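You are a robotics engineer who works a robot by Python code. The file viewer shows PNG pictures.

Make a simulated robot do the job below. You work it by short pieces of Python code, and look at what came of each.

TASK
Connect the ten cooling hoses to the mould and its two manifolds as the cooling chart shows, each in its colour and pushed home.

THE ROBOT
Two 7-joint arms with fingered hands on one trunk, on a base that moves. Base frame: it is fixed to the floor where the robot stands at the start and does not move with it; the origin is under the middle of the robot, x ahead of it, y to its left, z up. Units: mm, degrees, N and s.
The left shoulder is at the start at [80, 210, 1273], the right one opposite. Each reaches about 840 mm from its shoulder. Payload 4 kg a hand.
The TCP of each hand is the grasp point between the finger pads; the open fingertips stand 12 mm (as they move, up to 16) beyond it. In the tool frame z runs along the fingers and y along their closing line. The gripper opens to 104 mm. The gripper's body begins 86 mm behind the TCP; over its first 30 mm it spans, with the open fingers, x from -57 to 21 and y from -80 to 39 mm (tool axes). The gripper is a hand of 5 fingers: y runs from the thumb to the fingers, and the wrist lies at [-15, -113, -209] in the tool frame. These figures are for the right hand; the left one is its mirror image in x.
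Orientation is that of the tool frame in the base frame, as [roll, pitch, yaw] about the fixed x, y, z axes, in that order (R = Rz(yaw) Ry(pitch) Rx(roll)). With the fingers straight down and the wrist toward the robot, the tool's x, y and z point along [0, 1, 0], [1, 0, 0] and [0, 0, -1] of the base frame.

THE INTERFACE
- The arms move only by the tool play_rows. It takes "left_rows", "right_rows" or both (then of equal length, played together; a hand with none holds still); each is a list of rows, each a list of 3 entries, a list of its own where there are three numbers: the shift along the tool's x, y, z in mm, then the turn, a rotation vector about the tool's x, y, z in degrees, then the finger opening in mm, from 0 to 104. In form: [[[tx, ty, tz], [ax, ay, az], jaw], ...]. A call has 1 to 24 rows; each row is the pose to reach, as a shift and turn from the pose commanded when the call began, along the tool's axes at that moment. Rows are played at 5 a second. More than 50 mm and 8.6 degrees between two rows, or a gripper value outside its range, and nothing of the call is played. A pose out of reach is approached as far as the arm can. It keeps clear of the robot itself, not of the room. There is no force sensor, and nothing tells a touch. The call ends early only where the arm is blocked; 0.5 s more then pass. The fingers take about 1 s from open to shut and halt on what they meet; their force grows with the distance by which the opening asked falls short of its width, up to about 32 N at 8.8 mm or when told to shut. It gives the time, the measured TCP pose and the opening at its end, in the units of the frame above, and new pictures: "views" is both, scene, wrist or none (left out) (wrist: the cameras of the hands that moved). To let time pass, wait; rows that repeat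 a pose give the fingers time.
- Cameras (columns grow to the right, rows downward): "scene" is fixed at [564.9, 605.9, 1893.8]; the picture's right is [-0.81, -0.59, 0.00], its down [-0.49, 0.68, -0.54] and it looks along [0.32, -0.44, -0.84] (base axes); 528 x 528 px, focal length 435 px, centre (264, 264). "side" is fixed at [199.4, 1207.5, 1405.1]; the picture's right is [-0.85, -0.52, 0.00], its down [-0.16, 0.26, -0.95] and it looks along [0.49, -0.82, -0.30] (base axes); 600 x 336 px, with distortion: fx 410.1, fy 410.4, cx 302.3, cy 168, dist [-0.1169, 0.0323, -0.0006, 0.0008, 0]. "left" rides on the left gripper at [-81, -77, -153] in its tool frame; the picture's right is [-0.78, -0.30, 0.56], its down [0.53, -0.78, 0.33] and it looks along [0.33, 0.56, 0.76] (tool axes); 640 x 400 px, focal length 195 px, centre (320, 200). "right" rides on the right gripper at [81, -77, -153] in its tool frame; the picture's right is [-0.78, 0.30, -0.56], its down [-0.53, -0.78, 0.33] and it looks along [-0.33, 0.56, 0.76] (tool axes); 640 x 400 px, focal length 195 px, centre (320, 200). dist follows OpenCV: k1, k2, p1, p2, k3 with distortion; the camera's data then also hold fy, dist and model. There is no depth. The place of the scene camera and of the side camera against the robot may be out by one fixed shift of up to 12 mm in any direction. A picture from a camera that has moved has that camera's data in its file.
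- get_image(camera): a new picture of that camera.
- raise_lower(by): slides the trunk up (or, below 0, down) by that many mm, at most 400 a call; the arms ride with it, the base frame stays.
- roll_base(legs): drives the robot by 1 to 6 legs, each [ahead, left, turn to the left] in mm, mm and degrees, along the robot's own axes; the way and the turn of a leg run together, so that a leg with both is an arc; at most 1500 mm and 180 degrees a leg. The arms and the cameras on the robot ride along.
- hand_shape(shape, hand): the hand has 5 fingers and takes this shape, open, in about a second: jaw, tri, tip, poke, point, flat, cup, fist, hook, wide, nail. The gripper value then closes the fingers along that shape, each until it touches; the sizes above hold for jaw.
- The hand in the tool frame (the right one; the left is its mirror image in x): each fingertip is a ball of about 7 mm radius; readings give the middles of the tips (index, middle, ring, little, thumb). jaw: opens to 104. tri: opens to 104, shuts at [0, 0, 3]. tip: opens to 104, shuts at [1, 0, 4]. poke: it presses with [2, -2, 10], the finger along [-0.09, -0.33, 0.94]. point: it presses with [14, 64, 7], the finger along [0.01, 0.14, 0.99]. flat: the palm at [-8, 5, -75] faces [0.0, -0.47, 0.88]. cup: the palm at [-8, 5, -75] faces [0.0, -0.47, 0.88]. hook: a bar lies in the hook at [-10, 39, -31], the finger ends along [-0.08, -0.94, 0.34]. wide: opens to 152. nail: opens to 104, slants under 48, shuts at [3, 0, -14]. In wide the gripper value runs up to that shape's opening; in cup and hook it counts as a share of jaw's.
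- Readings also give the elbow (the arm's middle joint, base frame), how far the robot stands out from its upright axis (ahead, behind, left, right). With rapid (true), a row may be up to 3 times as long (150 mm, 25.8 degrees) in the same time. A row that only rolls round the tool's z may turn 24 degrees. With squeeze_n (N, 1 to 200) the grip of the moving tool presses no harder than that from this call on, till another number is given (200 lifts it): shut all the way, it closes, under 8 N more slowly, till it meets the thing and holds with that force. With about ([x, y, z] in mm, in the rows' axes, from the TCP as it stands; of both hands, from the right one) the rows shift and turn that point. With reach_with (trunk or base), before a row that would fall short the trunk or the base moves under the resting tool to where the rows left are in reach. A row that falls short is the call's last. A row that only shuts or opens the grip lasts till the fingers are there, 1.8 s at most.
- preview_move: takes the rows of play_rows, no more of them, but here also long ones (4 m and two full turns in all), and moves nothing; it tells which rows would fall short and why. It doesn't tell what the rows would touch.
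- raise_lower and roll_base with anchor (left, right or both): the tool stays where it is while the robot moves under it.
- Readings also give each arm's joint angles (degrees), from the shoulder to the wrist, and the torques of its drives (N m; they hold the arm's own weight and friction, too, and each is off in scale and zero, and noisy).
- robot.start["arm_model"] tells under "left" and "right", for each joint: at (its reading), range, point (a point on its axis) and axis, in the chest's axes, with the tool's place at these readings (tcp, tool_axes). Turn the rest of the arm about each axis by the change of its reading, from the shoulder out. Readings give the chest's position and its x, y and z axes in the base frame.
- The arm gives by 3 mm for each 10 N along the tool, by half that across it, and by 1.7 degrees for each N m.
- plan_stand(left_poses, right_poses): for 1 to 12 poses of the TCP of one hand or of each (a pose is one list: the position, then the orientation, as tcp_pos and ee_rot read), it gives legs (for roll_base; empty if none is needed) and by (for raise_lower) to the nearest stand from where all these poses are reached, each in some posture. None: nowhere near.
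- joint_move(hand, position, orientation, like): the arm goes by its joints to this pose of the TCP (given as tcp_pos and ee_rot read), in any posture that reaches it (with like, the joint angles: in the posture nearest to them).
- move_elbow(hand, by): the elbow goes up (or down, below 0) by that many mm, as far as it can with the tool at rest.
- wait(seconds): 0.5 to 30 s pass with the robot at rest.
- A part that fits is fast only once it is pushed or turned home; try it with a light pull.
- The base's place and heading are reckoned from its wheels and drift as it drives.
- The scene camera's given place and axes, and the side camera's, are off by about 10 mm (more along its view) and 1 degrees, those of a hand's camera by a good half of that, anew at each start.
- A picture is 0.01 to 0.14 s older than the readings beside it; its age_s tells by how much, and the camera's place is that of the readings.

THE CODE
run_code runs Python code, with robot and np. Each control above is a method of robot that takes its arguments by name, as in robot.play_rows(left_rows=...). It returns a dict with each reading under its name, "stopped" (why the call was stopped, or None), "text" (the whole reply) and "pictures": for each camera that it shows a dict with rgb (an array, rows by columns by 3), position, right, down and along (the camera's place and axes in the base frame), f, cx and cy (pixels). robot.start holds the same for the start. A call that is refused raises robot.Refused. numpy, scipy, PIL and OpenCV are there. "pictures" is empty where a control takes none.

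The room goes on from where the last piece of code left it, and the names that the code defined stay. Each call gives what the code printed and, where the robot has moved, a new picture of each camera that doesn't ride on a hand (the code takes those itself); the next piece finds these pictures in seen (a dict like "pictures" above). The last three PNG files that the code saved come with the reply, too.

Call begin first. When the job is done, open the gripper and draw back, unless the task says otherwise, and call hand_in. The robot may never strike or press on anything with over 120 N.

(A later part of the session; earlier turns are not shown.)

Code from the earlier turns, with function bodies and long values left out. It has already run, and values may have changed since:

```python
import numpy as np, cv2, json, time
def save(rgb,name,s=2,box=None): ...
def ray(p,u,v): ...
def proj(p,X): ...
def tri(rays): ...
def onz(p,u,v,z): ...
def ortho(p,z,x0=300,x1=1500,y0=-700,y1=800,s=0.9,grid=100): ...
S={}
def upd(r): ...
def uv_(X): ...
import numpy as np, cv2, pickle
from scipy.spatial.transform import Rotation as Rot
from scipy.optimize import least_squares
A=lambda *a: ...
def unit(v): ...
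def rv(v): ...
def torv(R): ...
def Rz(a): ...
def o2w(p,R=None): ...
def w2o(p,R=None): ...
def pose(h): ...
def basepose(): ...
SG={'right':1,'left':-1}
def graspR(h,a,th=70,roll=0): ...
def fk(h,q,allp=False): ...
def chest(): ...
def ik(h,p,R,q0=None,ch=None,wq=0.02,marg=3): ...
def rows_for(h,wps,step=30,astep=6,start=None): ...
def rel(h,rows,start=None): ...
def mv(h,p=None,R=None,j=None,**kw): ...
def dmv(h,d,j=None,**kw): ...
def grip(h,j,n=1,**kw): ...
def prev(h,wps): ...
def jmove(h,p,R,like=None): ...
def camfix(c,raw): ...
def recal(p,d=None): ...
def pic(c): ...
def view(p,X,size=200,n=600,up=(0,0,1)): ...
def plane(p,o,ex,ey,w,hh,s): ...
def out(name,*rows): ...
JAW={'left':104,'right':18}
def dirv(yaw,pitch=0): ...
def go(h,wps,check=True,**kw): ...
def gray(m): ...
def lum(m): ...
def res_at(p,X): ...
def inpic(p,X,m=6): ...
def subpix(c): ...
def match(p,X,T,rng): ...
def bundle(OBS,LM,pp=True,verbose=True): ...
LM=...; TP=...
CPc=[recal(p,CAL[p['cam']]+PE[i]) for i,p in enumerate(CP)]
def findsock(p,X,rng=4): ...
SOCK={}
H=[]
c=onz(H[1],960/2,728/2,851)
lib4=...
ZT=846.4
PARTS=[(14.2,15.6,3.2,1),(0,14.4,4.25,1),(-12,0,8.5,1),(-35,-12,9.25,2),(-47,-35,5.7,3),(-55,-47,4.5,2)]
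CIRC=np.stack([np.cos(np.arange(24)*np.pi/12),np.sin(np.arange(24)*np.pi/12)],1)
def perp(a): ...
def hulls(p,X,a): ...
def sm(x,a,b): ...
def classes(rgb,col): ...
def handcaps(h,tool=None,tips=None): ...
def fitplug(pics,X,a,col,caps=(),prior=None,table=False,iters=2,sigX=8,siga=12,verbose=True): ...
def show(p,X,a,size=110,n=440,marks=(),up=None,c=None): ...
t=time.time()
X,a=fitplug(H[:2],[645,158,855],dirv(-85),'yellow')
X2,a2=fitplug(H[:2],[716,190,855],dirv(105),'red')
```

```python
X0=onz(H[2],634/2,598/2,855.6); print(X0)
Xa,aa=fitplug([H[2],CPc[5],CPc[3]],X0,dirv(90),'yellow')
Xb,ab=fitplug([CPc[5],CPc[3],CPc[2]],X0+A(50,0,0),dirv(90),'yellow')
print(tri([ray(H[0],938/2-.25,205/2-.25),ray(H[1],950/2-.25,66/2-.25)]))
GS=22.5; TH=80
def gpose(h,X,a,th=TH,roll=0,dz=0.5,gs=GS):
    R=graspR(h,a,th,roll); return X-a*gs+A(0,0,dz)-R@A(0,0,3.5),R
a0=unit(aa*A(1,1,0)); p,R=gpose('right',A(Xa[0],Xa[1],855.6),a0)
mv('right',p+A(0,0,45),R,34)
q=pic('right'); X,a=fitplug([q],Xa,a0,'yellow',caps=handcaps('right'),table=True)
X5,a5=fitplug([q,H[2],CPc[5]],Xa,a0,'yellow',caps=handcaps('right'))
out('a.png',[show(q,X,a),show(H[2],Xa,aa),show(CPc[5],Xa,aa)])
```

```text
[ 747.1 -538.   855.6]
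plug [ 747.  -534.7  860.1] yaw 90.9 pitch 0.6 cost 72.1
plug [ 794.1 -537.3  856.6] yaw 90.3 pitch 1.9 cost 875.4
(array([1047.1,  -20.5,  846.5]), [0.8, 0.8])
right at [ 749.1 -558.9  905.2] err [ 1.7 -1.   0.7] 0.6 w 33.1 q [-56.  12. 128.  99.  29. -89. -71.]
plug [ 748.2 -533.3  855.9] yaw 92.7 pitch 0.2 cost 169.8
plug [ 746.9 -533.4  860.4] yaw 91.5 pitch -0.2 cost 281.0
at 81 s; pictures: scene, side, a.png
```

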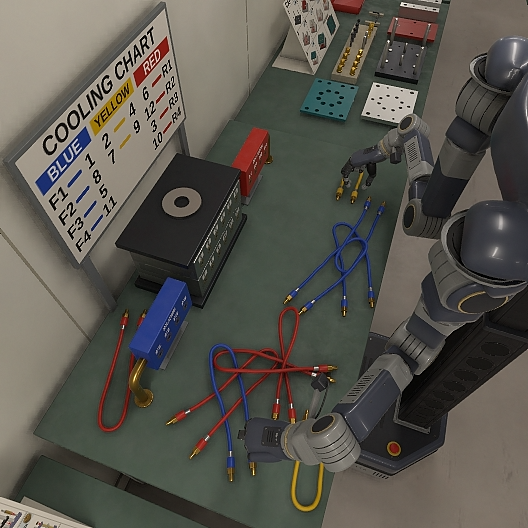

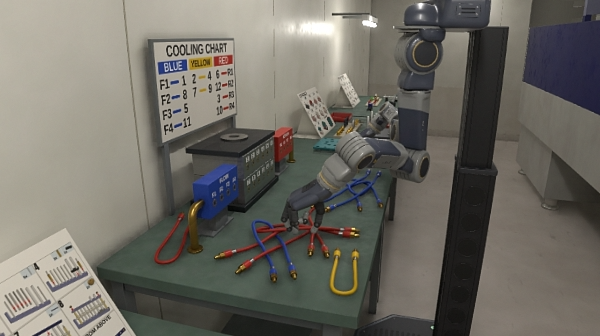

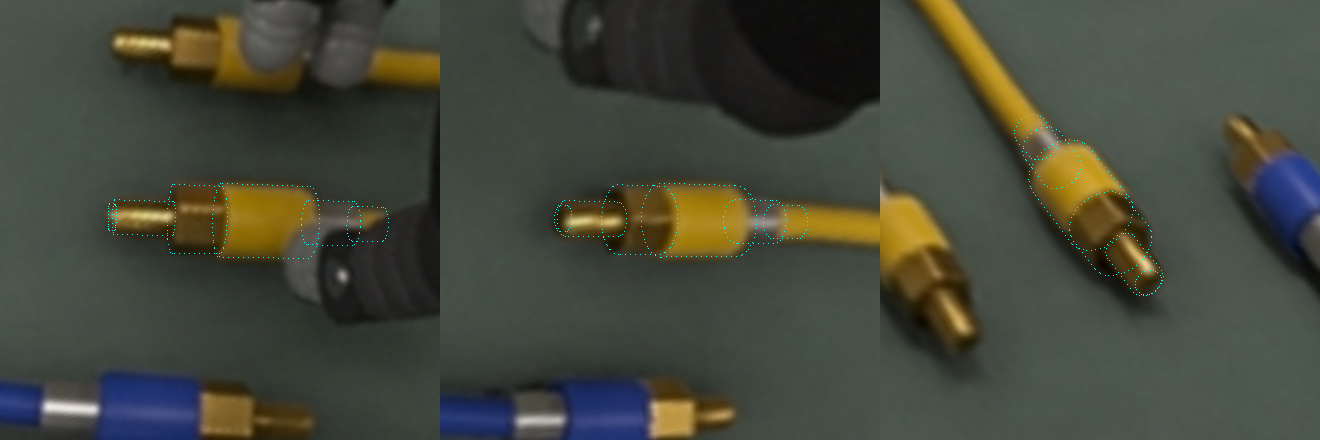

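```python
R90=graspR('right',dirv(90),90)
mv('right',[880,-500,905],R90,20); mv('right',[880,-500,868],R90,20)
z0=pose('right')[0][2]
for k in range(14):
    r=upd(robot.play_rows(right_rows=[[[0,0,1.0],[0,0,0],20]]))
    p=pose('right')[0]; print(k+1,round(z0-k-1,1),p,A(S['right_joint torques']),A(S['right_fingertips'])[[0,1,4],2],r['stopped'])
    if p[2]-(z0-k-1)>2.2 or r['stopped']: break
dmv('right',[0,0,30])
```

```text
right at [ 881.5 -499.7  905.5] err [1.5 0.3 0.5] 0.3 w 20.3 q [-57.  20. 102.  95.   9. -66. -53.]
right at [ 879.8 -497.6  866.7] err [-0.2  2.4 -1.3] 0.4 w 20.3 q [-59.  19. 106.  89.  12. -60. -56.]
1 865.7 [ 878.6 -499.2  865.1] [ 0.1  3.4 -2.3  6.2  0.7  0.3  0.1] [4.4 3.8 2.8] None
2 864.7 [ 879.2 -500.1  865.7] [-0.1  3.2 -2.   6.3  0.7  0.5  0.1] [4.4 3.8 2.8] None
3 863.7 [ 879.3 -497.9  865.1] [-0.3  4.  -2.1  6.5  0.6  0.5  0.1] [4.4 3.8 2.8] None
4 862.7 [ 879.5 -498.9  863. ] [-0.1  3.  -2.2  6.3  0.7  0.5  0.1] [4.4 3.8 2.8] None
5 861.7 [ 879.5 -499.   862.6] [ 0.4  3.1 -2.5  6.2  0.7  0.5  0.1] [4.4 3.8 2.8] None
6 860.7 [ 879.2 -498.8  861.6] [ 0.2  2.9 -2.1  5.7  0.4  0.3  0.1] [4.  3.8 2.8] None
7 859.7 [ 878.7 -498.8  861.6] [-0.2  2.7 -1.6  5.4  0.2  0.3  0. ] [4.2 3.8 2. ] None
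8 858.7 [ 877.8 -498.9  861.2] [ 0.3  2.6 -1.7  4.4  0.1 -0.   0.1] [4.6 3.8 3.7] None
right at [ 878.2 -497.2  889.2] err [ 0.5  1.7 -2. ] 0.1 w 20.5 q [-59.  21. 106.  93.  10. -64. -55.]
at 88 s; pictures: scene, side
```

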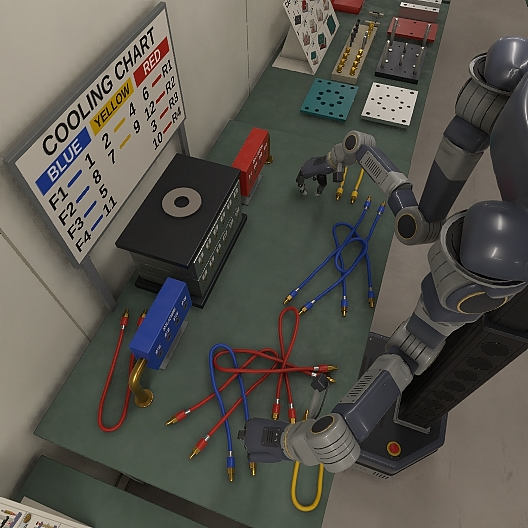

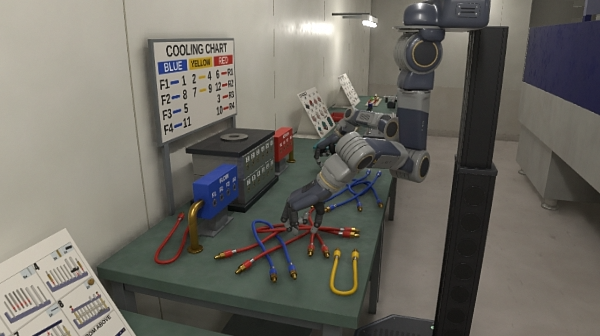

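```python
ZT=850.5
lib5=r'''
CMD={h:pose(h) for h in SG}
def sync(h,g=1.0):
    p,R=CMD[h]; p1,R1=pose(h); CMD[h]=(p+g*(p1-p),R@rv(g*torv(R.T@R1)))
def go(h,wps,step=30,astep=6,quiet=False,check=True,g=0.3,**kw):
    wps=[(A(p),R,JAW[h] if j is None else j) for p,R,j in wps]
    if check and len(wps)<=24:
        t=robot.preview_move(**{h+'_rows':rel(h,wps,CMD[h])})['text']
        if not t.startswith('every row is in reach'):
            print('PREVIEW',h,t[:700]); raise RuntimeError('not in reach')
    rows=rows_for(h,wps,step,astep,CMD[h])
    for i in range(0,len(rows),24):
        ch=rows[i:i+24]
        r=upd(robot.play_rows(**{h+'_rows':rel(h,ch,CMD[h])},**kw)); JAW[h]=ch[-1][2]; CMD[h]=ch[-1][:2]
        p,R=pose(h); e=p-ch[-1][0]; ea=np.linalg.norm(torv(R.T@ch[-1][1]))
        if r['stopped'] or np.linalg.norm(e)>14 or ea>5:
            print('!!',h,'stopped:',r['stopped'],'err',e,round(ea,1)); print(r['text'][:300]); sync(h); raise RuntimeError('move fell short')
    sync(h,g)
    if not quiet: print(h,'at',p,'err',e,round(ea,1),'w',S[h+'_gripper_width'],'q',A(S[h+'_joint angles']).round(0))
    return r
def mv(h,p=None,R=None,j=None,**kw):
    p0,R0=CMD[h]; return go(h,[(p0 if p is None else p,R0 if R is None else R,j)],**kw)
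def dmv(h,d,j=None,**kw):
    p0,R0=CMD[h]; return go(h,[(p0+A(d),R0,j)],**kw)
def prev(h,wps):
    wps=[(A(p),R,JAW[h] if j is None else j) for p,R,j in wps]
    return robot.preview_move(**{h+'_rows':rel(h,wps,CMD[h])})['text']
_jmove=jmove
def jmove(h,p,R,like=None):
    r=_jmove(h,p,R,like); CMD[h]=(A(p),R); sync(h,.5 if np.linalg.norm(pose(h)[0]-p)<5 else 1); return r
def jac(h):
    q=A(S[h+'_joint angles']); cp,cR=chest(); p0,_=fk(h,q)
    return cR@np.stack([(fk(h,q+np.eye(7)[i]*.1)[0]-p0)/np.radians(.1)/1000 for i in range(7)],1)
def tq(h): return A(S[h+'_joint torques'])
def force(h,t0): return np.linalg.lstsq(jac(h).T,tq(h)-t0,rcond=None)[0]   # force that the hand puts on the world
def tips(h): return A(S[h+'_fingertips'])[[0,1,4]].round(1).tolist()
def intool(h,X,a,tool=None):
    p,R=tool or pose(h); return R.T@(X-p),R.T@a
def inworld(h,Xt,at,tool=None):
    p,R=tool or pose(h); return p+R@Xt,R@at
'''
exec(lib5)
a0=dirv(91.5); p,R=gpose('right',A(747,-533.6,ZT+9.25),a0)
mv('right',p+A(0,0,35),R,34); mv('right',p,R,34,step=12)
q0=pic('right'); X,a=fitplug([q0],[747,-533.6,859.7],a0,'yellow',caps=handcaps('right'),table=True); print(intool('right',X,a))
grip('right',0,n=2); print(S['right_gripper_width'],tips('right'))
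q1=pic('right')
dmv('right',[0,0,40],step=10); print(tips('right'))
q2=pic('right'); X2,a2=fitplug([q2],X+A(0,0,40),a0,'yellow',caps=handcaps('right'),sigX=2); print(intool('right',X2,a2))
out('a.png',[show(q0,X,a),show(q1,X,a),show(q2,X2,a2)])
```

```text
right at [ 747.2 -559.6  898.4] err [-0.4 -2.9 -0.3] 0.5 w 33.8 q [-56.  12. 129.  97.  29. -88. -72.]
right at [ 747.7 -558.1  864.3] err [ 0.1 -1.4  0.6] 0.3 w 33.9 q [-55.  12. 130.  91.  29. -84. -77.]
plug [ 744.9 -534.4  859.7] yaw 91.8 pitch -0.3 cost 85.8
(array([22.6, -2.3,  8.6]), array([ 1. , -0. ,  0.2]))
13.7 [[6.7, 10.7, 4.5], [-9.4, 12.6, 2.9], [0.3, -14.4, 2.0]]
right at [ 747.9 -559.3  904.3] err [ 0.3 -2.2  0.4] 0.2 w 9.9 q [-55.  12. 128.  99.  28. -89. -72.]
[[6.7, 10.7, 4.5], [-6.7, 11.2, 3.0], [-0.5, -13.6, 1.6]]
plug [ 742.8 -535.4  898.4] yaw 96.6 pitch 5.2 cost 279.1
(array([22.7, -4.5,  9.9]), array([ 1. , -0.1,  0.1]))
at 94 s; pictures: scene, side, a.png
```

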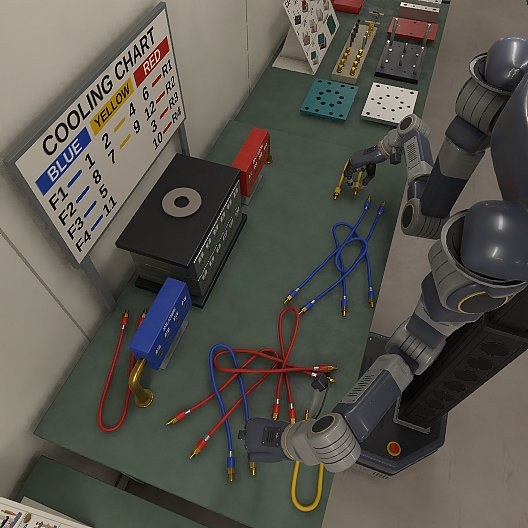

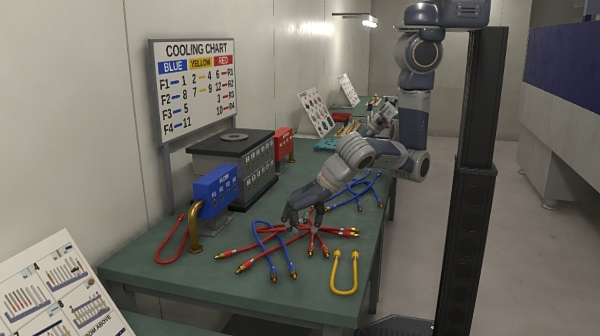

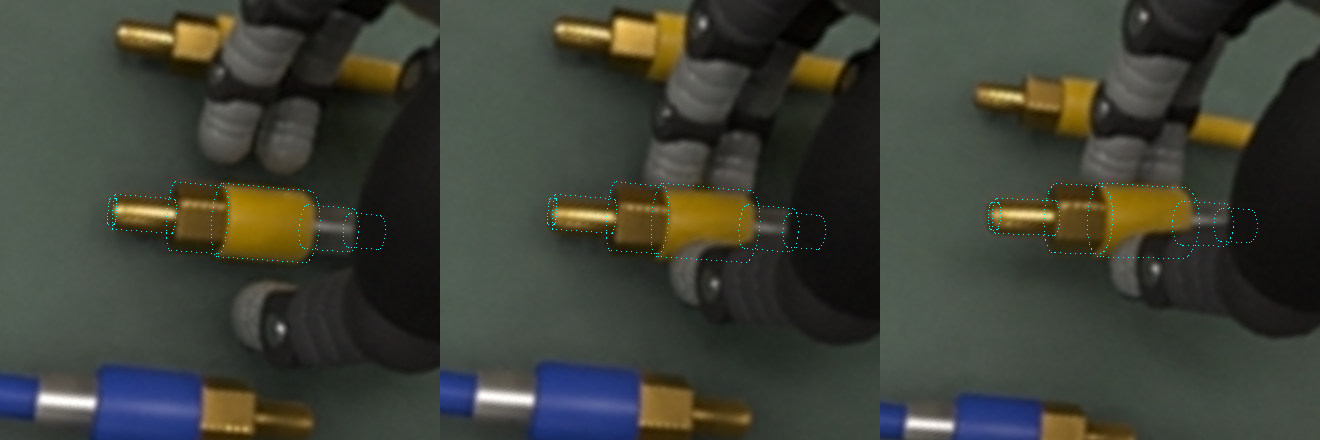

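```python
go('right',[(A(800,-520,960),graspR('right',dirv(70),80,0),None),(A(900,-380,970),graspR('right',dirv(20),80,10),None),(A(960,-230,950),graspR('right',dirv(0),80,15),None)],step=20,astep=5)
print(tips('right'))
mv('left',[820,150,1020],graspR('left',dirv(-60),60,0))
def lookR(h,C,T,roll=0,off=(0,0)):
    """tool pose that puts the wrist camera at C with T at picture offset off (px); roll 0: picture upright"""
    s=SG[h]; pc=A(81*s,-77,-153); Rc=Rot.from_matrix(np.stack([A(-.78,.30*s,-.56*s),A(-.53*s,-.78,.33),A(-.33*s,.56,.76)],1)).as_matrix()
    z=unit(A(T)-A(C)); x=unit(np.cross(z,[0,0,1])); Rw=np.stack([x,np.cross(z,x),z],1)@rv([0,0,roll])
    d=unit([off[0]/195,off[1]/195,1]); Rw=Rw@Rot.align_vectors([[0,0,1]],[d])[0].as_matrix()
    R=Rw@Rc.T; return A(C)-R@pc,R
for C in ([940,-20,1000],[900,-40,1020]):
  for roll in (-40,-20,0,20):
    p,R=lookR('left',C,[985,-230,945],roll,(130,0)); q,e=ik('left',p,R); print(C,roll,p,p+R@A(15,-113,-209),q.round(0),round(e,1))
```

```text
right at [ 960.7 -230.5  952.9] err [ 0.7 -0.5  2.9] 0.3 w 0.0 q [ -63.   77.  114.   66. -113.  -55.  101.]
[[9.0, 1.2, 3.5], [-10.2, -5.8, -1.9], [0.3, 4.6, -0.1]]
left at [ 819.9  149.6 1019.1] err [-0.1 -0.4 -0.9] 0.4 w 29.7 q [ 12. -10.  35. 117.  40. -76.  -2.]
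[940, -20, 1000] -40 [1022.8 -131.8  871.4] [928.   76.9 935.8] [  4.  41.  46.   6.  55. -62. -67.] 0.1
[940, -20, 1000] -20 [1051.8 -132.   895.9] [956.8  81.  943.7] [  4.  44.  47.   5.  56. -65. -86.] 10.2
[940, -20, 1000] 0 [1071.2 -136.3  928.3] [981.6  81.8 960.7] [   4.   46.   48.    5.   58.  -70. -103.] 14.7
[940, -20, 1000] 20 [1078.6 -144.3  964.7] [999.5  79.4 984.8] [   4.   49.   48.    5.   58.  -77. -119.] 13.0
[900, -40, 1020] -40 [ 999.  -120.5  879.9] [865.8  57.4 965.3] [-15.  18.  33.  48.  73. -50. -45.] 0.0
[900, -40, 1020] -20 [1028.4 -116.7  903.7] [893.4  66.7 973. ] [-13.  24.  39.  42.  74. -57. -69.] 0.0
[900, -40, 1020] 0 [1049.5 -119.7  935.2] [918.2  71.3 989.5] [-11.  29.  40.  39.  75. -63. -89.] 0.0
[900, -40, 1020] 20 [1059.8 -129.1  970.6] [ 937.1   70.5 1012.9] [ -10.   32.   39.   40.   75.  -70. -104.] 0.0
at 102 s; pictures: scene, side
```

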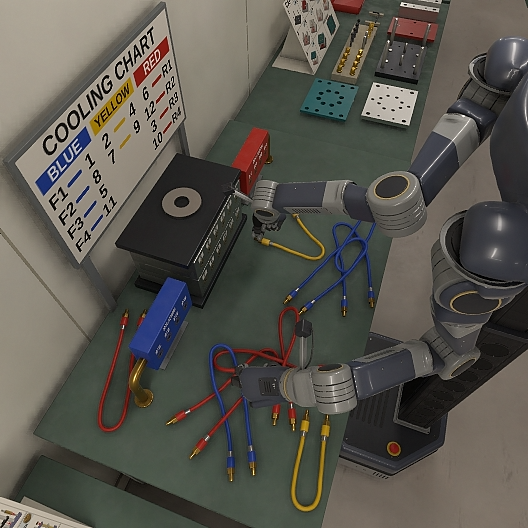

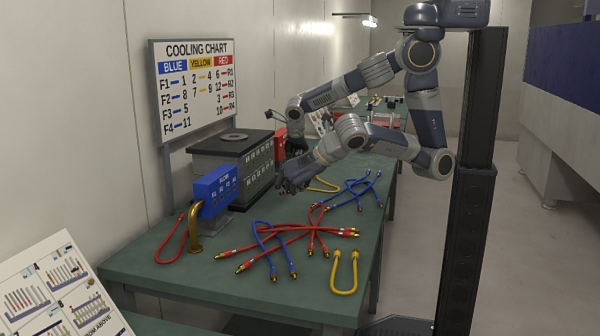

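```python
q=pic('right'); ql=pic('left')
save(q['rgb'],'a.png',2); save(ql['rgb'],'b.png',2)
```

```text
at 103 s; pictures: a.png, b.png
```

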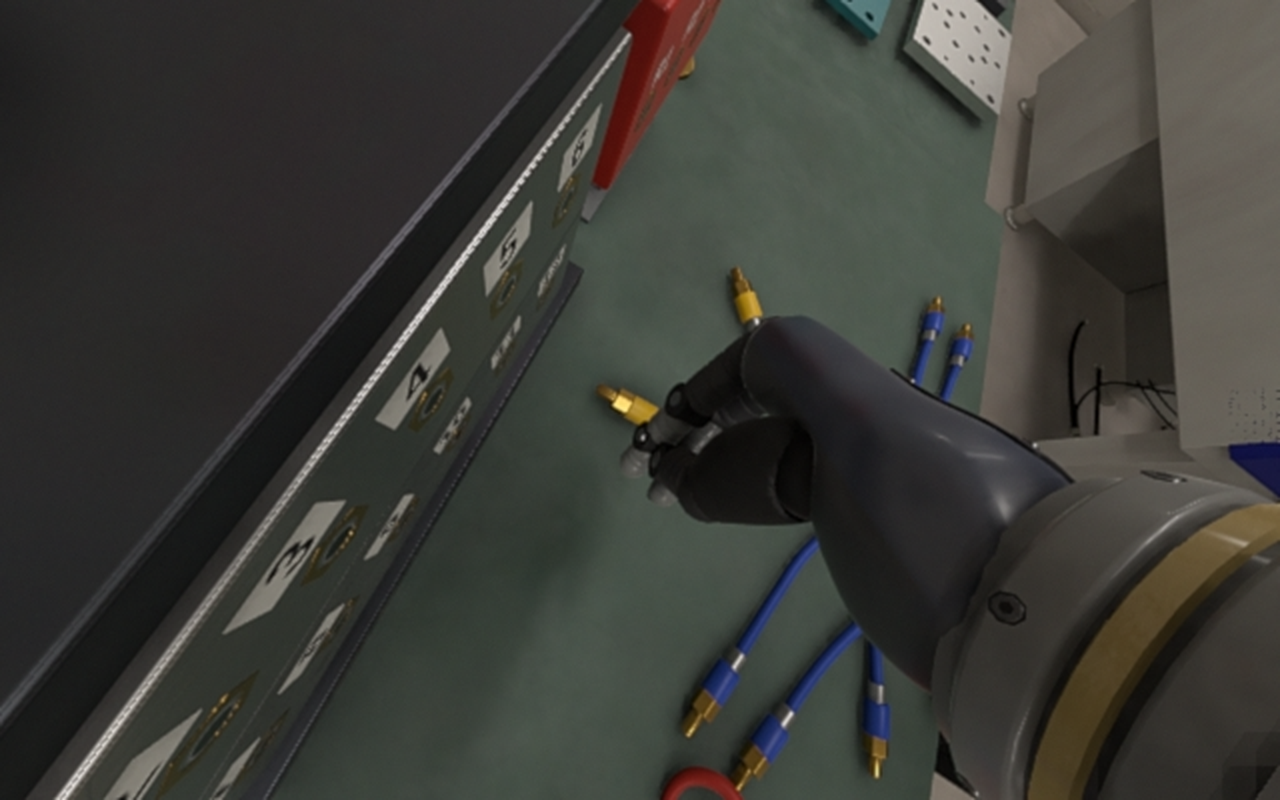

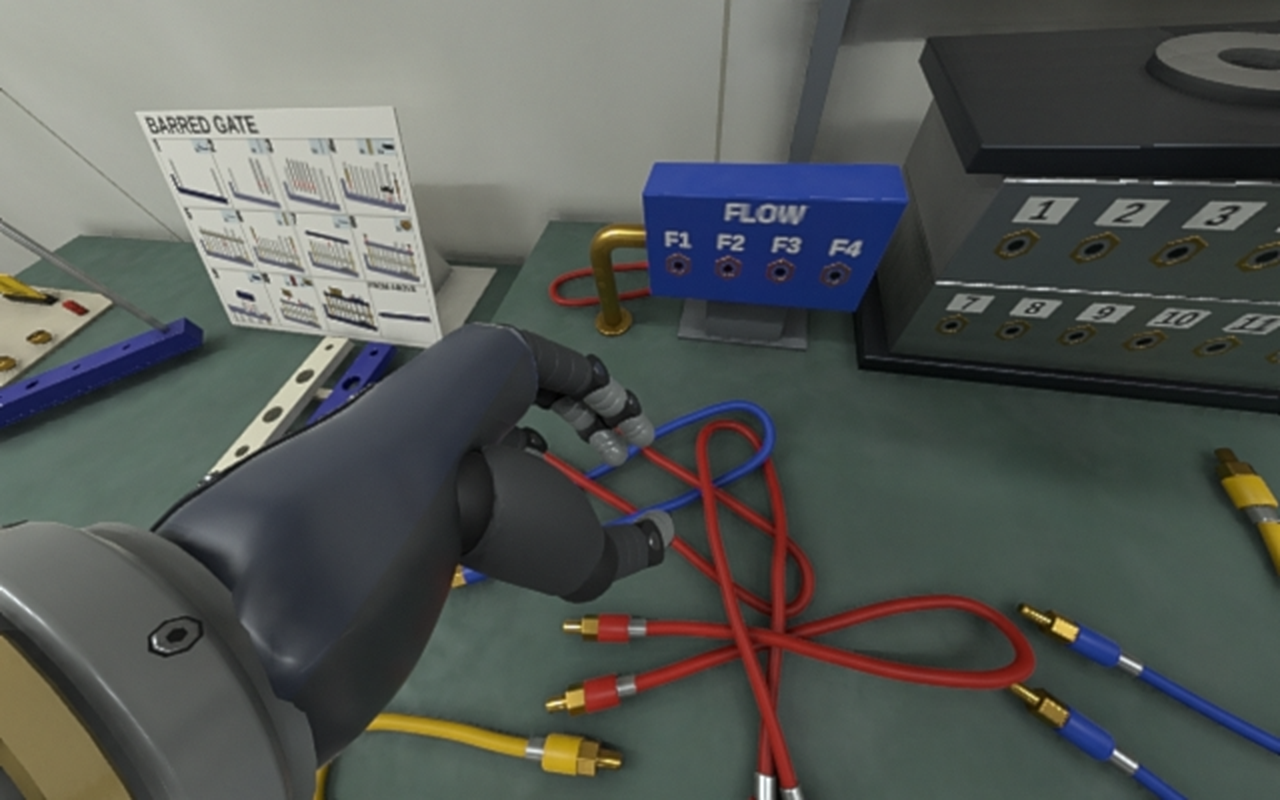

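```python
X0=onz(q,615/2,398/2,860); X1=onz(q,655/2,414/2,860); print(X0,X1)
X,a=fitplug([q,ql],X0,X0-X1,'yellow',caps=handcaps('right'))
X0=onz(q,741/2,283/2,860); X1=onz(q,752/2,315/2,860); Xo,ao=fitplug([q],X0,X0-X1,'yellow',caps=handcaps('right'),table=True)
grip('right',34)
def camof(h,p,R):
    s=SG[h]; Rc=Rot.from_matrix(np.stack([A(-.78,.30*s,-.56*s),A(-.53*s,-.78,.33),A(-.33*s,.56,.76)],1)).as_matrix(); Rw=R@Rc
    return dict(position=p+R@A(81*s,-77,-153),right=Rw[:,0],down=Rw[:,1],along=Rw[:,2],f=195.2,cx=320,cy=200)
for yaw,th,roll in [(-60,60,0),(-60,40,-30),(-45,30,-30),(-60,60,-45),(-80,60,-45),(-30,20,-30),(-45,45,-60)]:
    R=graspR('left',dirv(yaw),th,roll); p=A(970,-90,940); c=camof('left',p,R); qq,e=ik('left',p,R)
    print(yaw,th,roll,'cam',c['position'],'px',proj(c,X),'wrist',p+R@A(15,-113,-209),qq.round(0),round(e,1))
```

```text
[ 975.7 -283.   860. ] [ 942.9 -287.   860. ]
plug [ 975.6 -283.6  860.4] yaw -3.1 pitch -1.8 cost 100.0
plug [ 920.3 -432.7  859.7] yaw -47.1 pitch -0.3 cost 29.6
-60 60 0 cam [ 900.1 -123.  1113. ] px [496.5 289.7] wrist [ 813.4  -44.8 1113.5] [-22.   4.   8.  90. -10. -49.  57.] 0.0
-60 40 -30 cam [ 810.2 -107.  1040.4] px [502.4 323.4] wrist [747.2 -22.6 989.9] [-23.  -8.   9.  77.  27.  14.  18.] 0.0
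-45 30 -30 cam [ 805.9 -123.9 1028.5] px [509.9 381.5] wrist [735.2 -58.3 962.7] [-15.  -6.  -6.  70.  46.  32.   8.] 0.0
-60 60 -45 cam [ 813.7 -172.9 1007.9] px [620.8 312.2] wrist [735.8 -89.5 982.8] [-15.  -5. -12.  73.  65.  38. -37.] 0.0
-80 60 -45 cam [ 794.8 -114.4 1007.9] px [531. 258.] wrist [750.1  -9.5 982.8] [-35.  -8.  21.  75.   1.  19.  23.] 0.0
-30 20 -30 cam [ 804.  -145.3 1012.7] px [518.6 455.6] wrist [732.2 -98.8 933.2] [-26.  -1.  -5.  59.  57.  54.   9.] 0.0
-45 45 -60 cam [ 805.5 -182.5  956. ] px [695.9 349.9] wrist [ 734.  -102.   910.7] [-32.   3.   0.  51.  46.  64. -15.] 0.0
at 105 s; pictures: scene, side
```

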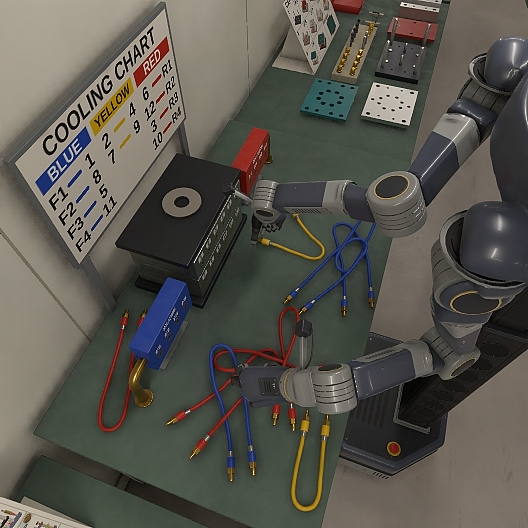

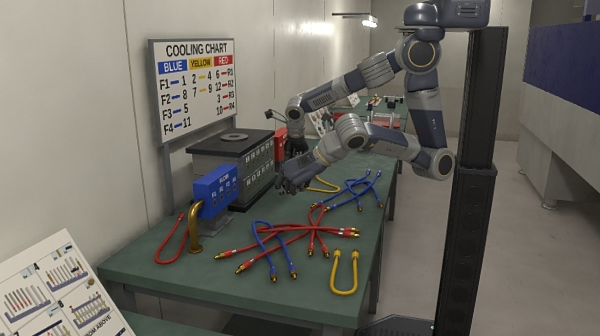

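```python
mv('left',[960,-80,945],graspR('left',dirv(-80),60,-40))
a0=dirv(-3); X=A(975.6,-283.6,859.75); p,R=gpose('right',X,a0,dz=0)
mv('right',p+A(0,0,40),R,34); mv('right',p,R,34,step=12)
def two(X,a,col,h='right',fit=True,size=110,n=440,**kw):
    o='left' if h=='right' else 'right'
    q,ql=pic(h),pic(o)
    if fit:
        X,a=fitplug([q,ql],X,a,col,caps=handcaps('right')+handcaps('left'),**kw)
        Xt,at=intool(h,X,a); print('   in tool: grasp pt',Xt-at*GS,'th %.1f side %.1f'%(np.degrees(np.arctan2(at[0]*SG[h],at[2])),np.degrees(np.arcsin(at[1]))),'w',S[h+'_gripper_width'],tips(h))
    return X,a,[show(q,X,a,size,n),show(ql,X,a,size,n)]
X,a,i0=two(X,a0,'yellow')
grip('right',0,n=2,squeeze_n=10); X,a,i1=two(X,a,'yellow',iters=1)
dmv('right',[0,0,12],step=6); X,a,i2=two(X+A(0,0,12),a,'yellow')
for k in range(3):
    upd(robot.wait(seconds=3)); print(S['right_gripper_width'],tips('right'))
X,a,i3=two(X,a,'yellow')
out('a.png',[cv2.resize(i[0],(350,350)) for i in (i0,i1,i2,i3)],[cv2.resize(i[1],(350,350)) for i in (i0,i1,i2,i3)])
```

```text
left at [959.  -79.2 944.3] err [-1.   0.8 -0.7] 0.2 w 29.7 q [   9.  -10.  -12.   82.  131.  -14. -113.]
right at [ 951.7 -283.9  902.9] err [-0.8 -1.5 -0.3] 0.2 w 33.7 q [ -61.   64.  108.   54. -122.  -61.  118.]
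right at [ 953.7 -281.3  864.2] err [1.1 1.1 1. ] 0.2 w 33.4 q [ -57.   60.  107.   44. -123.  -61.  124.]
plug [ 977.3 -281.1  863.1] yaw 3.7 pitch 2.6 cost 341.9
   in tool: grasp pt [0.8 1.2 2.3] th 82.6 side -6.9 w 33.4 [[8.5, 24.0, 3.9], [-9.1, 23.4, 3.5], [0.4, -25.2, 3.4]]
plug [ 977.7 -276.4  867. ] yaw 7.9 pitch 11.1 cost 103.7
   in tool: grasp pt [ 3.6 -2.   1.2] th 91.2 side -10.8 w 12.9 [[8.9, 11.6, 5.1], [-9.4, 13.6, 4.0], [0.1, -15.0, 3.2]]
right at [ 952.3 -279.6  875.6] err [-0.6  2.5  0.1] 0.2 w 10.7 q [ -59.   61.  108.   48. -122.  -61.  122.]
plug [ 975.1 -272.   876.9] yaw 8.6 pitch 5.9 cost 183.6
   in tool: grasp pt [ 0.2 -4.2  1.1] th 85.9 side -11.6 w 10.7 [[9.3, 11.1, 4.8], [-8.7, 12.5, 4.2], [-1.0, -15.9, 3.4]]
11.6 [[7.9, 11.1, 4.3], [-8.7, 12.5, 4.2], [-0.3, -16.2, 3.3]]
11.3 [[9.8, 9.6, 3.8], [-8.7, 12.5, 4.2], [-0.3, -16.2, 3.3]]
10.0 [[9.4, 10.8, 3.7], [-8.7, 12.5, 4.2], [1.1, -15.9, 2.8]]
plug [ 976.1 -272.7  877. ] yaw 7.3 pitch 7.0 cost 173.8
   in tool: grasp pt [ 1.2 -4.5  1.3] th 87.0 side -10.4 w 10.0 [[9.4, 10.8, 3.7], [-8.7, 12.5, 4.2], [1.1, -15.9, 2.8]]
at 122 s; pictures: scene, side, a.png
```

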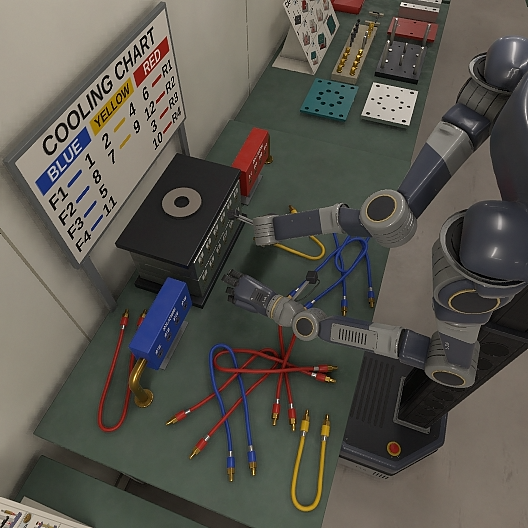

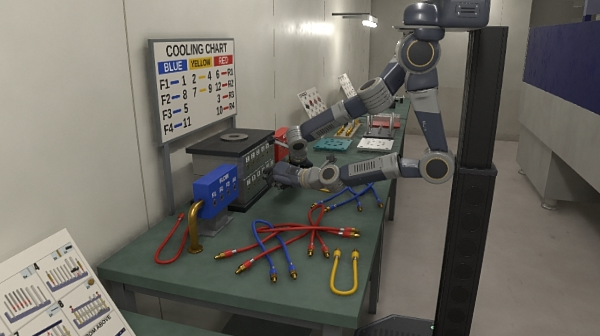

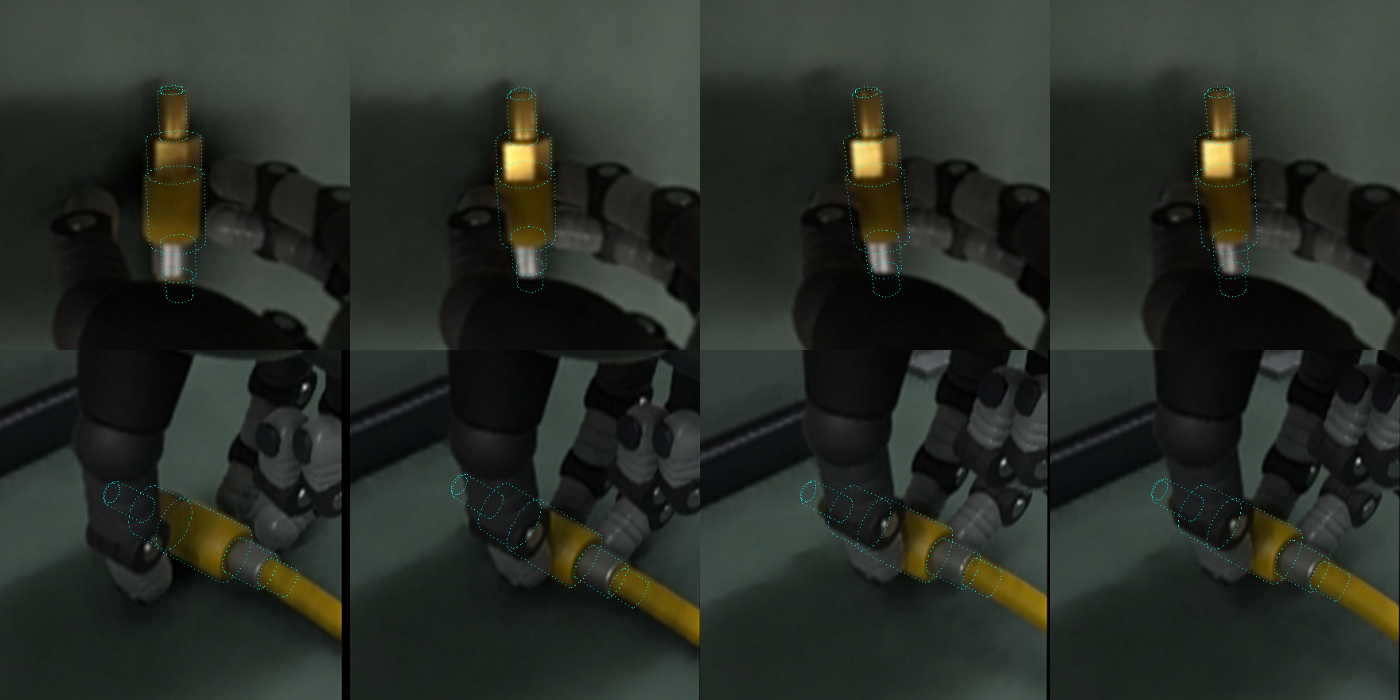

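```python
lib6=r'''
RC={h:Rot.from_matrix(np.stack([A(-.7755,.2963*s,-.5575*s),A(-.5353*s,-.7769,.3317),A(-.3347*s,.5557,.7611)],1)).as_matrix() for h,s in SG.items()}
def camof(h,p,R):
    Rw=R@RC[h]; return dict(position=p+R@A(81*SG[h],-77,-153),right=Rw[:,0],down=Rw[:,1],along=Rw[:,2],f=195.2,cx=320,cy=200)
def lookR(h,C,T,roll=0,off=(0,0)):
    z=unit(A(T)-A(C)); x=unit(np.cross(z,[0,0,1])); Rw=np.stack([x,np.cross(z,x),z],1)@rv([0,0,roll])
    d=unit([off[0]/195,off[1]/195,1]); ax=np.cross(d,[0,0,1]); Rw=Rw@rv(unit(ax)*np.degrees(np.arccos(d[2])))
    R=Rw@RC[h].T; return A(C)-R@A(81*SG[h],-77,-153),R
SPH=A([[8,20,3,10],[-8,20,3,10],[0,-20,3,10],[0,-35,-25,12],[0,-38,-55,17],[0,-38,-80,20],[8,32,-25,12],[-8,32,-25,12],[-30,10,-45,22],[5,28,-62,16],[-40,20,-68,16],[-15,-10,-90,30],[-15,-45,-112,32],[-15,-70,-150,42],[-15,-113,-209,50],[81,-77,-153,24],[40,-95,-180,18]])
def spheres(h,p,R): return p+(SPH[:,:3]*A(SG[h],1,1))@R.T,SPH[:,3]
BOX=[(A(1047,-333,850),A(1290,-38,1043)),(A(1044,-352,1042),A(1290,-20,1059)),(A(1040,-352,850),A(1290,-20,868)),(A(1048,8,925),A(1112,199,1032)),(A(1047,-571,925),A(1112,-380,1032)),
     (A(1062,199,850),A(1095,262,990)),(A(1062,-635,850),A(1095,-571,990)),(A(1255,-2000,0),A(2000,2000,3000)),(A(1055,30,850),A(1105,180,925)),(A(1055,-550,850),A(1105,-400,925))]
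def clear(P,r,zt=ZT):
    d=P[:,2]-zt-r
    for lo,hi in BOX: d=np.minimum(d,np.linalg.norm(np.maximum(0,np.maximum(lo-P,P-hi)),axis=1)-r)
    return d
def lookposes(o,T,other,n=4,zmin=905,az=(45,70),el=(3,25),dist=(230,380),seed=0):
    """poses of hand o that see T from the side; other = pose of the working hand"""
    rng=np.random.default_rng(seed); s=-SG[o]; h='left' if o=='right' else 'right'; Q,rq=spheres(h,*other); c=[]
    for k in range(2500):
        z_,e_,d_=rng.uniform(*az),rng.uniform(*el),rng.uniform(*dist); C=A(T)-d_*dirv(-z_*s,-e_)
        off=(s*rng.uniform(170,275),rng.uniform(-110,110)); roll=rng.uniform(-60,60)
        p,R=lookR(o,C,T,roll,off); P,r=spheres(o,p,R)
        if clear(P,r,zmin).min()<0 or clear(P,r).min()<15: continue
        if (np.linalg.norm(P[:,None]-Q[None],axis=2)-r[:,None]-rq[None]).min()<45: continue
        depth=(A(T)-C)@camof(o,p,R)['along']
        c.append((depth/195+.012*(70-z_)+.012*e_,p,R,(z_,e_,d_,off[0],off[1],roll)))
    c.sort(key=lambda t:t[0]); res=[]
    for sc_,p,R,info in c[:25]:
        q,e=ik(o,p,R)
        if e<1: res.append((sc_,p,R,A(info),q))
        if len(res)>=n: break
    return res
'''
exec(lib6)
T=SOCK['9']-A(25,0,0); ins=gpose('right',SOCK['9']-A(35,0,0),A(1,0,0),80,15)
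L_=lookposes('left',T,ins)
for sc_,p,R,info,qq in L_: print(round(sc_,2),p,info,qq.round(0),camof('left',p,R)['position'],p+R@A(15,-113,-209))
```

```text
1.21 [1006.3  -10.3 1059.5] [ 50.1  10.1 271.8 244.2  70.9  51. ] [  26.   22.   -9.   40.  132.  -90. -148.] [851.   41.9 964.3] [866.8 157.7 964.6]
1.21 [1016.1   88.2 1018.4] [ 55.    6.2 321.8 267.1 -56.9  53.7] [  35.   19.   -6.   42.  126.  -81. -147.] [839.3  98.8 951.2] [823.8 214.4 957.1]
1.23 [1038.1   17.2 1091.9] [ 62.7  19.  317.  267.  103.1  41.5] [  30.   37.  -15.   29.  129.  -94. -131.] [ 885.5  103.2 1019.7] [ 926.4  212.5 1014. ]
1.27 [1006.2   65.9 1071.7] [ 59.5  10.9 343.5 273.   55.   49.4] [  36.   32.  -12.   29.  129.  -99. -140.] [851.3 127.3 981.4] [875.5 241.6 978.2]
at 122 s; pictures: none, as the robot has not moved
```

```python
lib7=r'''
def align(a,b):
    ax=np.cross(a,b); n=np.linalg.norm(ax)
    return np.eye(3) if n<1e-9 else rv(ax/n*np.degrees(np.arctan2(n,a@b)))
def toolfor(h,Xt,at,X,a,roll=15):
    th=np.degrees(np.arctan2(at[0]*SG[h],at[2])); R=graspR(h,a,th,roll); R=align(R@at,unit(a))@R
    return A(X)-R@Xt,R
def locate(p,rng=4,verbose=False,free=(1,1,1,.12,.12,.12)):
    """correct one wrist picture's pose on the labels it shows"""
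    obs=[]
    for k,X in LM.items():
        uv,mx=match(p,X,TP[k],rng)
        if uv is not None and mx>0.85: obs.append((X,uv))
    if len(obs)<2:
        if verbose: print('locate',p['cam'],'no labels')
        q=dict(p); q['nlab']=len(obs); return q
    Xs=A([o[0] for o in obs]); uv=A([o[1] for o in obs]); Rc=np.stack([p['right'],p['down'],p['along']],1)
    def mk(x):
        q=dict(p); R=rv(x[3:])@Rc; q.update(position=p['position']+x[:3],right=R[:,0],down=R[:,1],along=R[:,2]); return q
    s=least_squares(lambda x:np.r_[((proj(mk(x),Xs)-uv)/.12).ravel(),x/A(free)],np.zeros(6),loss='cauchy',f_scale=2)
    q=mk(s.x); q['corr']=s.x; q['nlab']=len(obs)
    tp,tR=p['tool']; D=rv(s.x[3:]); q['tool']=(q['position']+D@(tp-p['position']),D@tR)
    if verbose: print('locate',p['cam'],len(obs),s.x.round(2).tolist(),'rms',round(np.sqrt(np.mean(s.fun[:-6]**2))*.12,2))
    return q
'''
exec(lib7)
Xt,at=intool('right',X,a)
sc_,pL,RL,info,qq=L_[0]
mv('left',[930,20,1030],CMD['left'][1]); mv('left',pL-A(15,0,0),RL)
p,R=toolfor('right',Xt,at,SOCK['9']-A(45,0,0),A(1,0,0),15)
dmv('right',[0,0,45],step=10,astep=3); print(tips('right'))
mv('right',p,R,step=10,astep=3); print(tips('right'))
q,ql=locate(pic('right'),verbose=True),locate(pic('left'),verbose=True)
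X,a=inworld('right',Xt,at)
X,a=fitplug([q,ql],X,a,'yellow',caps=handcaps('right')+handcaps('left')); print(intool('right',X,a))
out('a.png',[show(q,X,a,marks=[SOCK['9']]),show(ql,X,a,marks=[SOCK['9']])]); save(ql['rgb'],'b.png',1.5)
```

```text
left at [ 929.2   20.7 1031.9] err [-0.8  0.7  1.9] 0.3 w 29.7 q [-10. -17.  23. 102.  86. -27. -59.]
left at [ 993.5   -9.1 1058.9] err [ 2.2  1.2 -0.6] 0.3 w 29.7 q [   8.   19.   24.   45.  116.  -95. -143.]
right at [ 951.6 -279.2  920.1] err [-1.1  2.1 -0.4] 0.1 w 10.0 q [ -62.   66.  108.   57. -122.  -62.  116.]
[[10.2, 10.8, 4.0], [-8.7, 14.3, 4.1], [0.1, -16.1, 2.6]]
right at [ 976.9 -167.8  915.5] err [-1.3 -0.2 -1.1] 0.2 w 10.7 q [ -47.   71.  108.   28. -117.  -76.  125.]
[[10.2, 10.8, 4.0], [-8.7, 14.3, 4.1], [0.1, -16.1, 2.6]]
locate right no labels
locate left 6 [0.69, -0.11, -0.31, -0.07, -0.03, -0.01] rms 0.07
plug [ 993.9 -159.7  911.2] yaw -6.7 pitch -7.7 cost 1116.5
(array([15.1, -9.7,  7. ]), array([ 1. , -0. ,  0.1]))
at 131 s; pictures: scene, side, a.png, b.png
```

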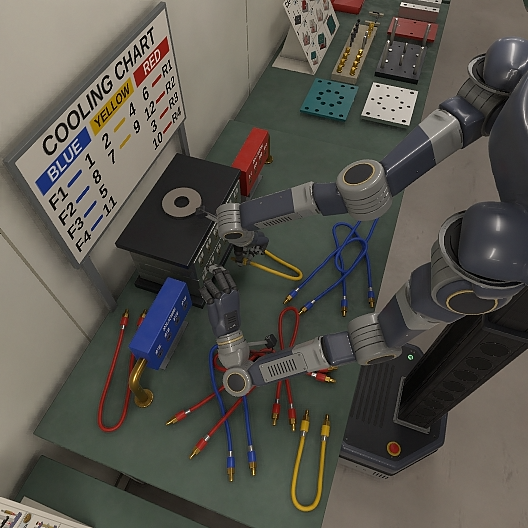

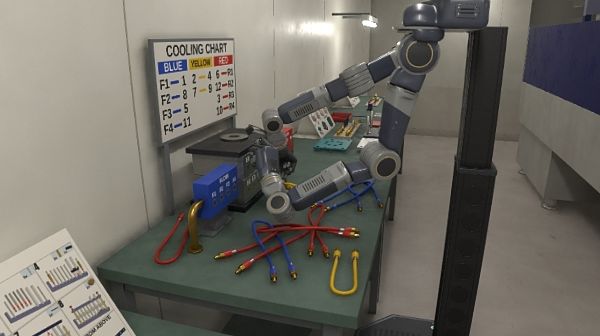

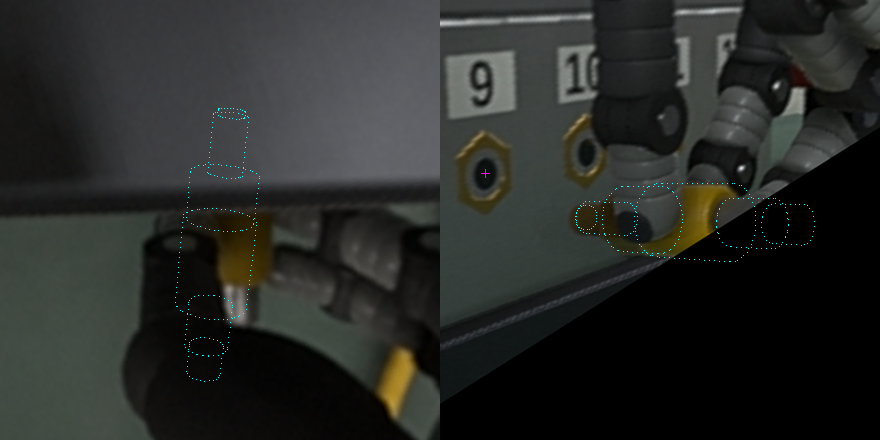

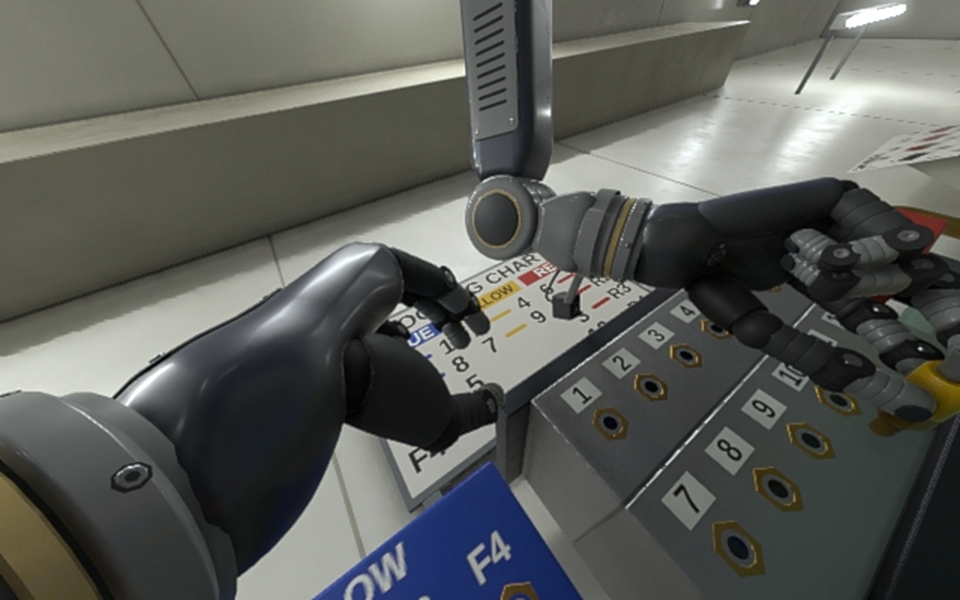

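```python
dmv('right',[-45,0,0],step=10)
X,a=inworld('right',Xt,at)
def lookposes(o,T,other,n=4,zmin=905,az=(45,80),el=(3,25),dist=(200,380),seed=0,N=3000,see=()):
    rng=np.random.default_rng(seed); s=-SG[o]; h='left' if o=='right' else 'right'; Q,rq=spheres(h,*other); c=[]
    pts=np.vstack([A(T)+A([[25,0,12],[25,0,-12],[-50,0,-14],[-50,0,14]])]+[A(x) for x in see])
    for k in range(N):
        z_,e_,d_=rng.uniform(*az),rng.uniform(*el),rng.uniform(*dist); C=A(T)-d_*dirv(-z_*s,-e_)
        off=(s*rng.uniform(100,260),rng.uniform(-130,130)); roll=rng.uniform(-60,60)
        p,R=lookR(o,C,T,roll,off); P,r=spheres(o,p,R); cam=camof(o,p,R); uv=proj(cam,pts)
        if (abs(uv-(320,200))>(308,190)).any() or ((uv[:,0]-320)*s<45).any(): continue
        if clear(P,r,zmin).min()<0 or clear(P,r).min()<15: continue
        if (np.linalg.norm(P[:,None]-Q[None],axis=2)-r[:,None]-rq[None]).min()<40: continue
        c.append(((A(T)-C)@cam['along']/195+.012*(70-z_)+.012*e_,p,R,(z_,e_,d_,off[0],off[1],roll)))
    c.sort(key=lambda t:t[0]); res=[]
    for sc_,p,R,info in c[:25]:
        q,e=ik(o,p,R)
        if e<1: res.append((sc_,p,R,A(info),q))
        if len(res)>=n: break
    return res
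L_=lookposes('left',X,CMD['right'],see=[SOCK['9']])
for sc_,p,R,info,qq in L_: print(round(sc_,2),p,info,qq.round(0),camof('left',p,R)['position'],p+R@A(15,-113,-209))
mv('left',L_[0][1],L_[0][2])
q,ql=locate(pic('right'),verbose=True),locate(pic('left'),verbose=True)
X,a=fitplug([q,ql],X,a,'yellow',caps=handcaps('right')+handcaps('left')); print(intool('right',X,a))
out('a.png',[show(q,X,a,marks=[SOCK['9']]),show(ql,X,a,marks=[SOCK['9']])]); save(ql['rgb'],'b.png',1.5)
```

```text
right at [ 932.4 -167.2  916.3] err [-0.4  0.5  0. ] 0.3 w 10.2 q [ -58.   73.  114.   45. -116.  -71.  120.]
1.18 [1005.5   51.5 1036.9] [ 70.7   9.6 324.4 229.4   2.6  49.9] [  28.   37.   14.   21.   99. -105. -138.] [851.3 139.1 970.3] [888.6 249.7 975.7]
1.19 [ 946.7  -29.  1057. ] [ 60.8   9.8 281.2 187.  110.9  46.9] [  18.   27.   12.   33.  109. -112. -135.] [821.7  79.1 964.3] [880.8 179.9 963.7]
1.2 [ 986.8    0.7 1063.5] [ 69.9  13.5 303.2 212.8  46.4  54.3] [  21.   34.   14.   32.  100. -109. -136.] [855.8 114.2 987. ] [ 909.   217.1 1002.1]
1.2 [ 999.1   23.6 1081.1] [ 75.6  15.2 330.6 231.   37.1  57.2] [  27.   42.    5.   22.  102. -112. -139.] [ 877.5  146.2 1002.9] [ 935.6  245.6 1022.9]
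left at [1006.2   52.4 1035.4] err [ 0.7  0.9 -1.5] 0.2 w 29.7 q [  27.   36.   18.   22.   96. -106. -138.]
locate right no labels
locate left 13 [0.94, -0.22, 0.23, 0.09, -0.06, 0.02] rms 0.08
plug [ 956.5 -163.8  910.6] yaw -1.3 pitch -6.2 cost 189.7
(array([22.7, -6.3,  7.6]), array([ 1. , -0.1,  0.1]))
at 134 s; pictures: scene, side, a.png, b.png
```

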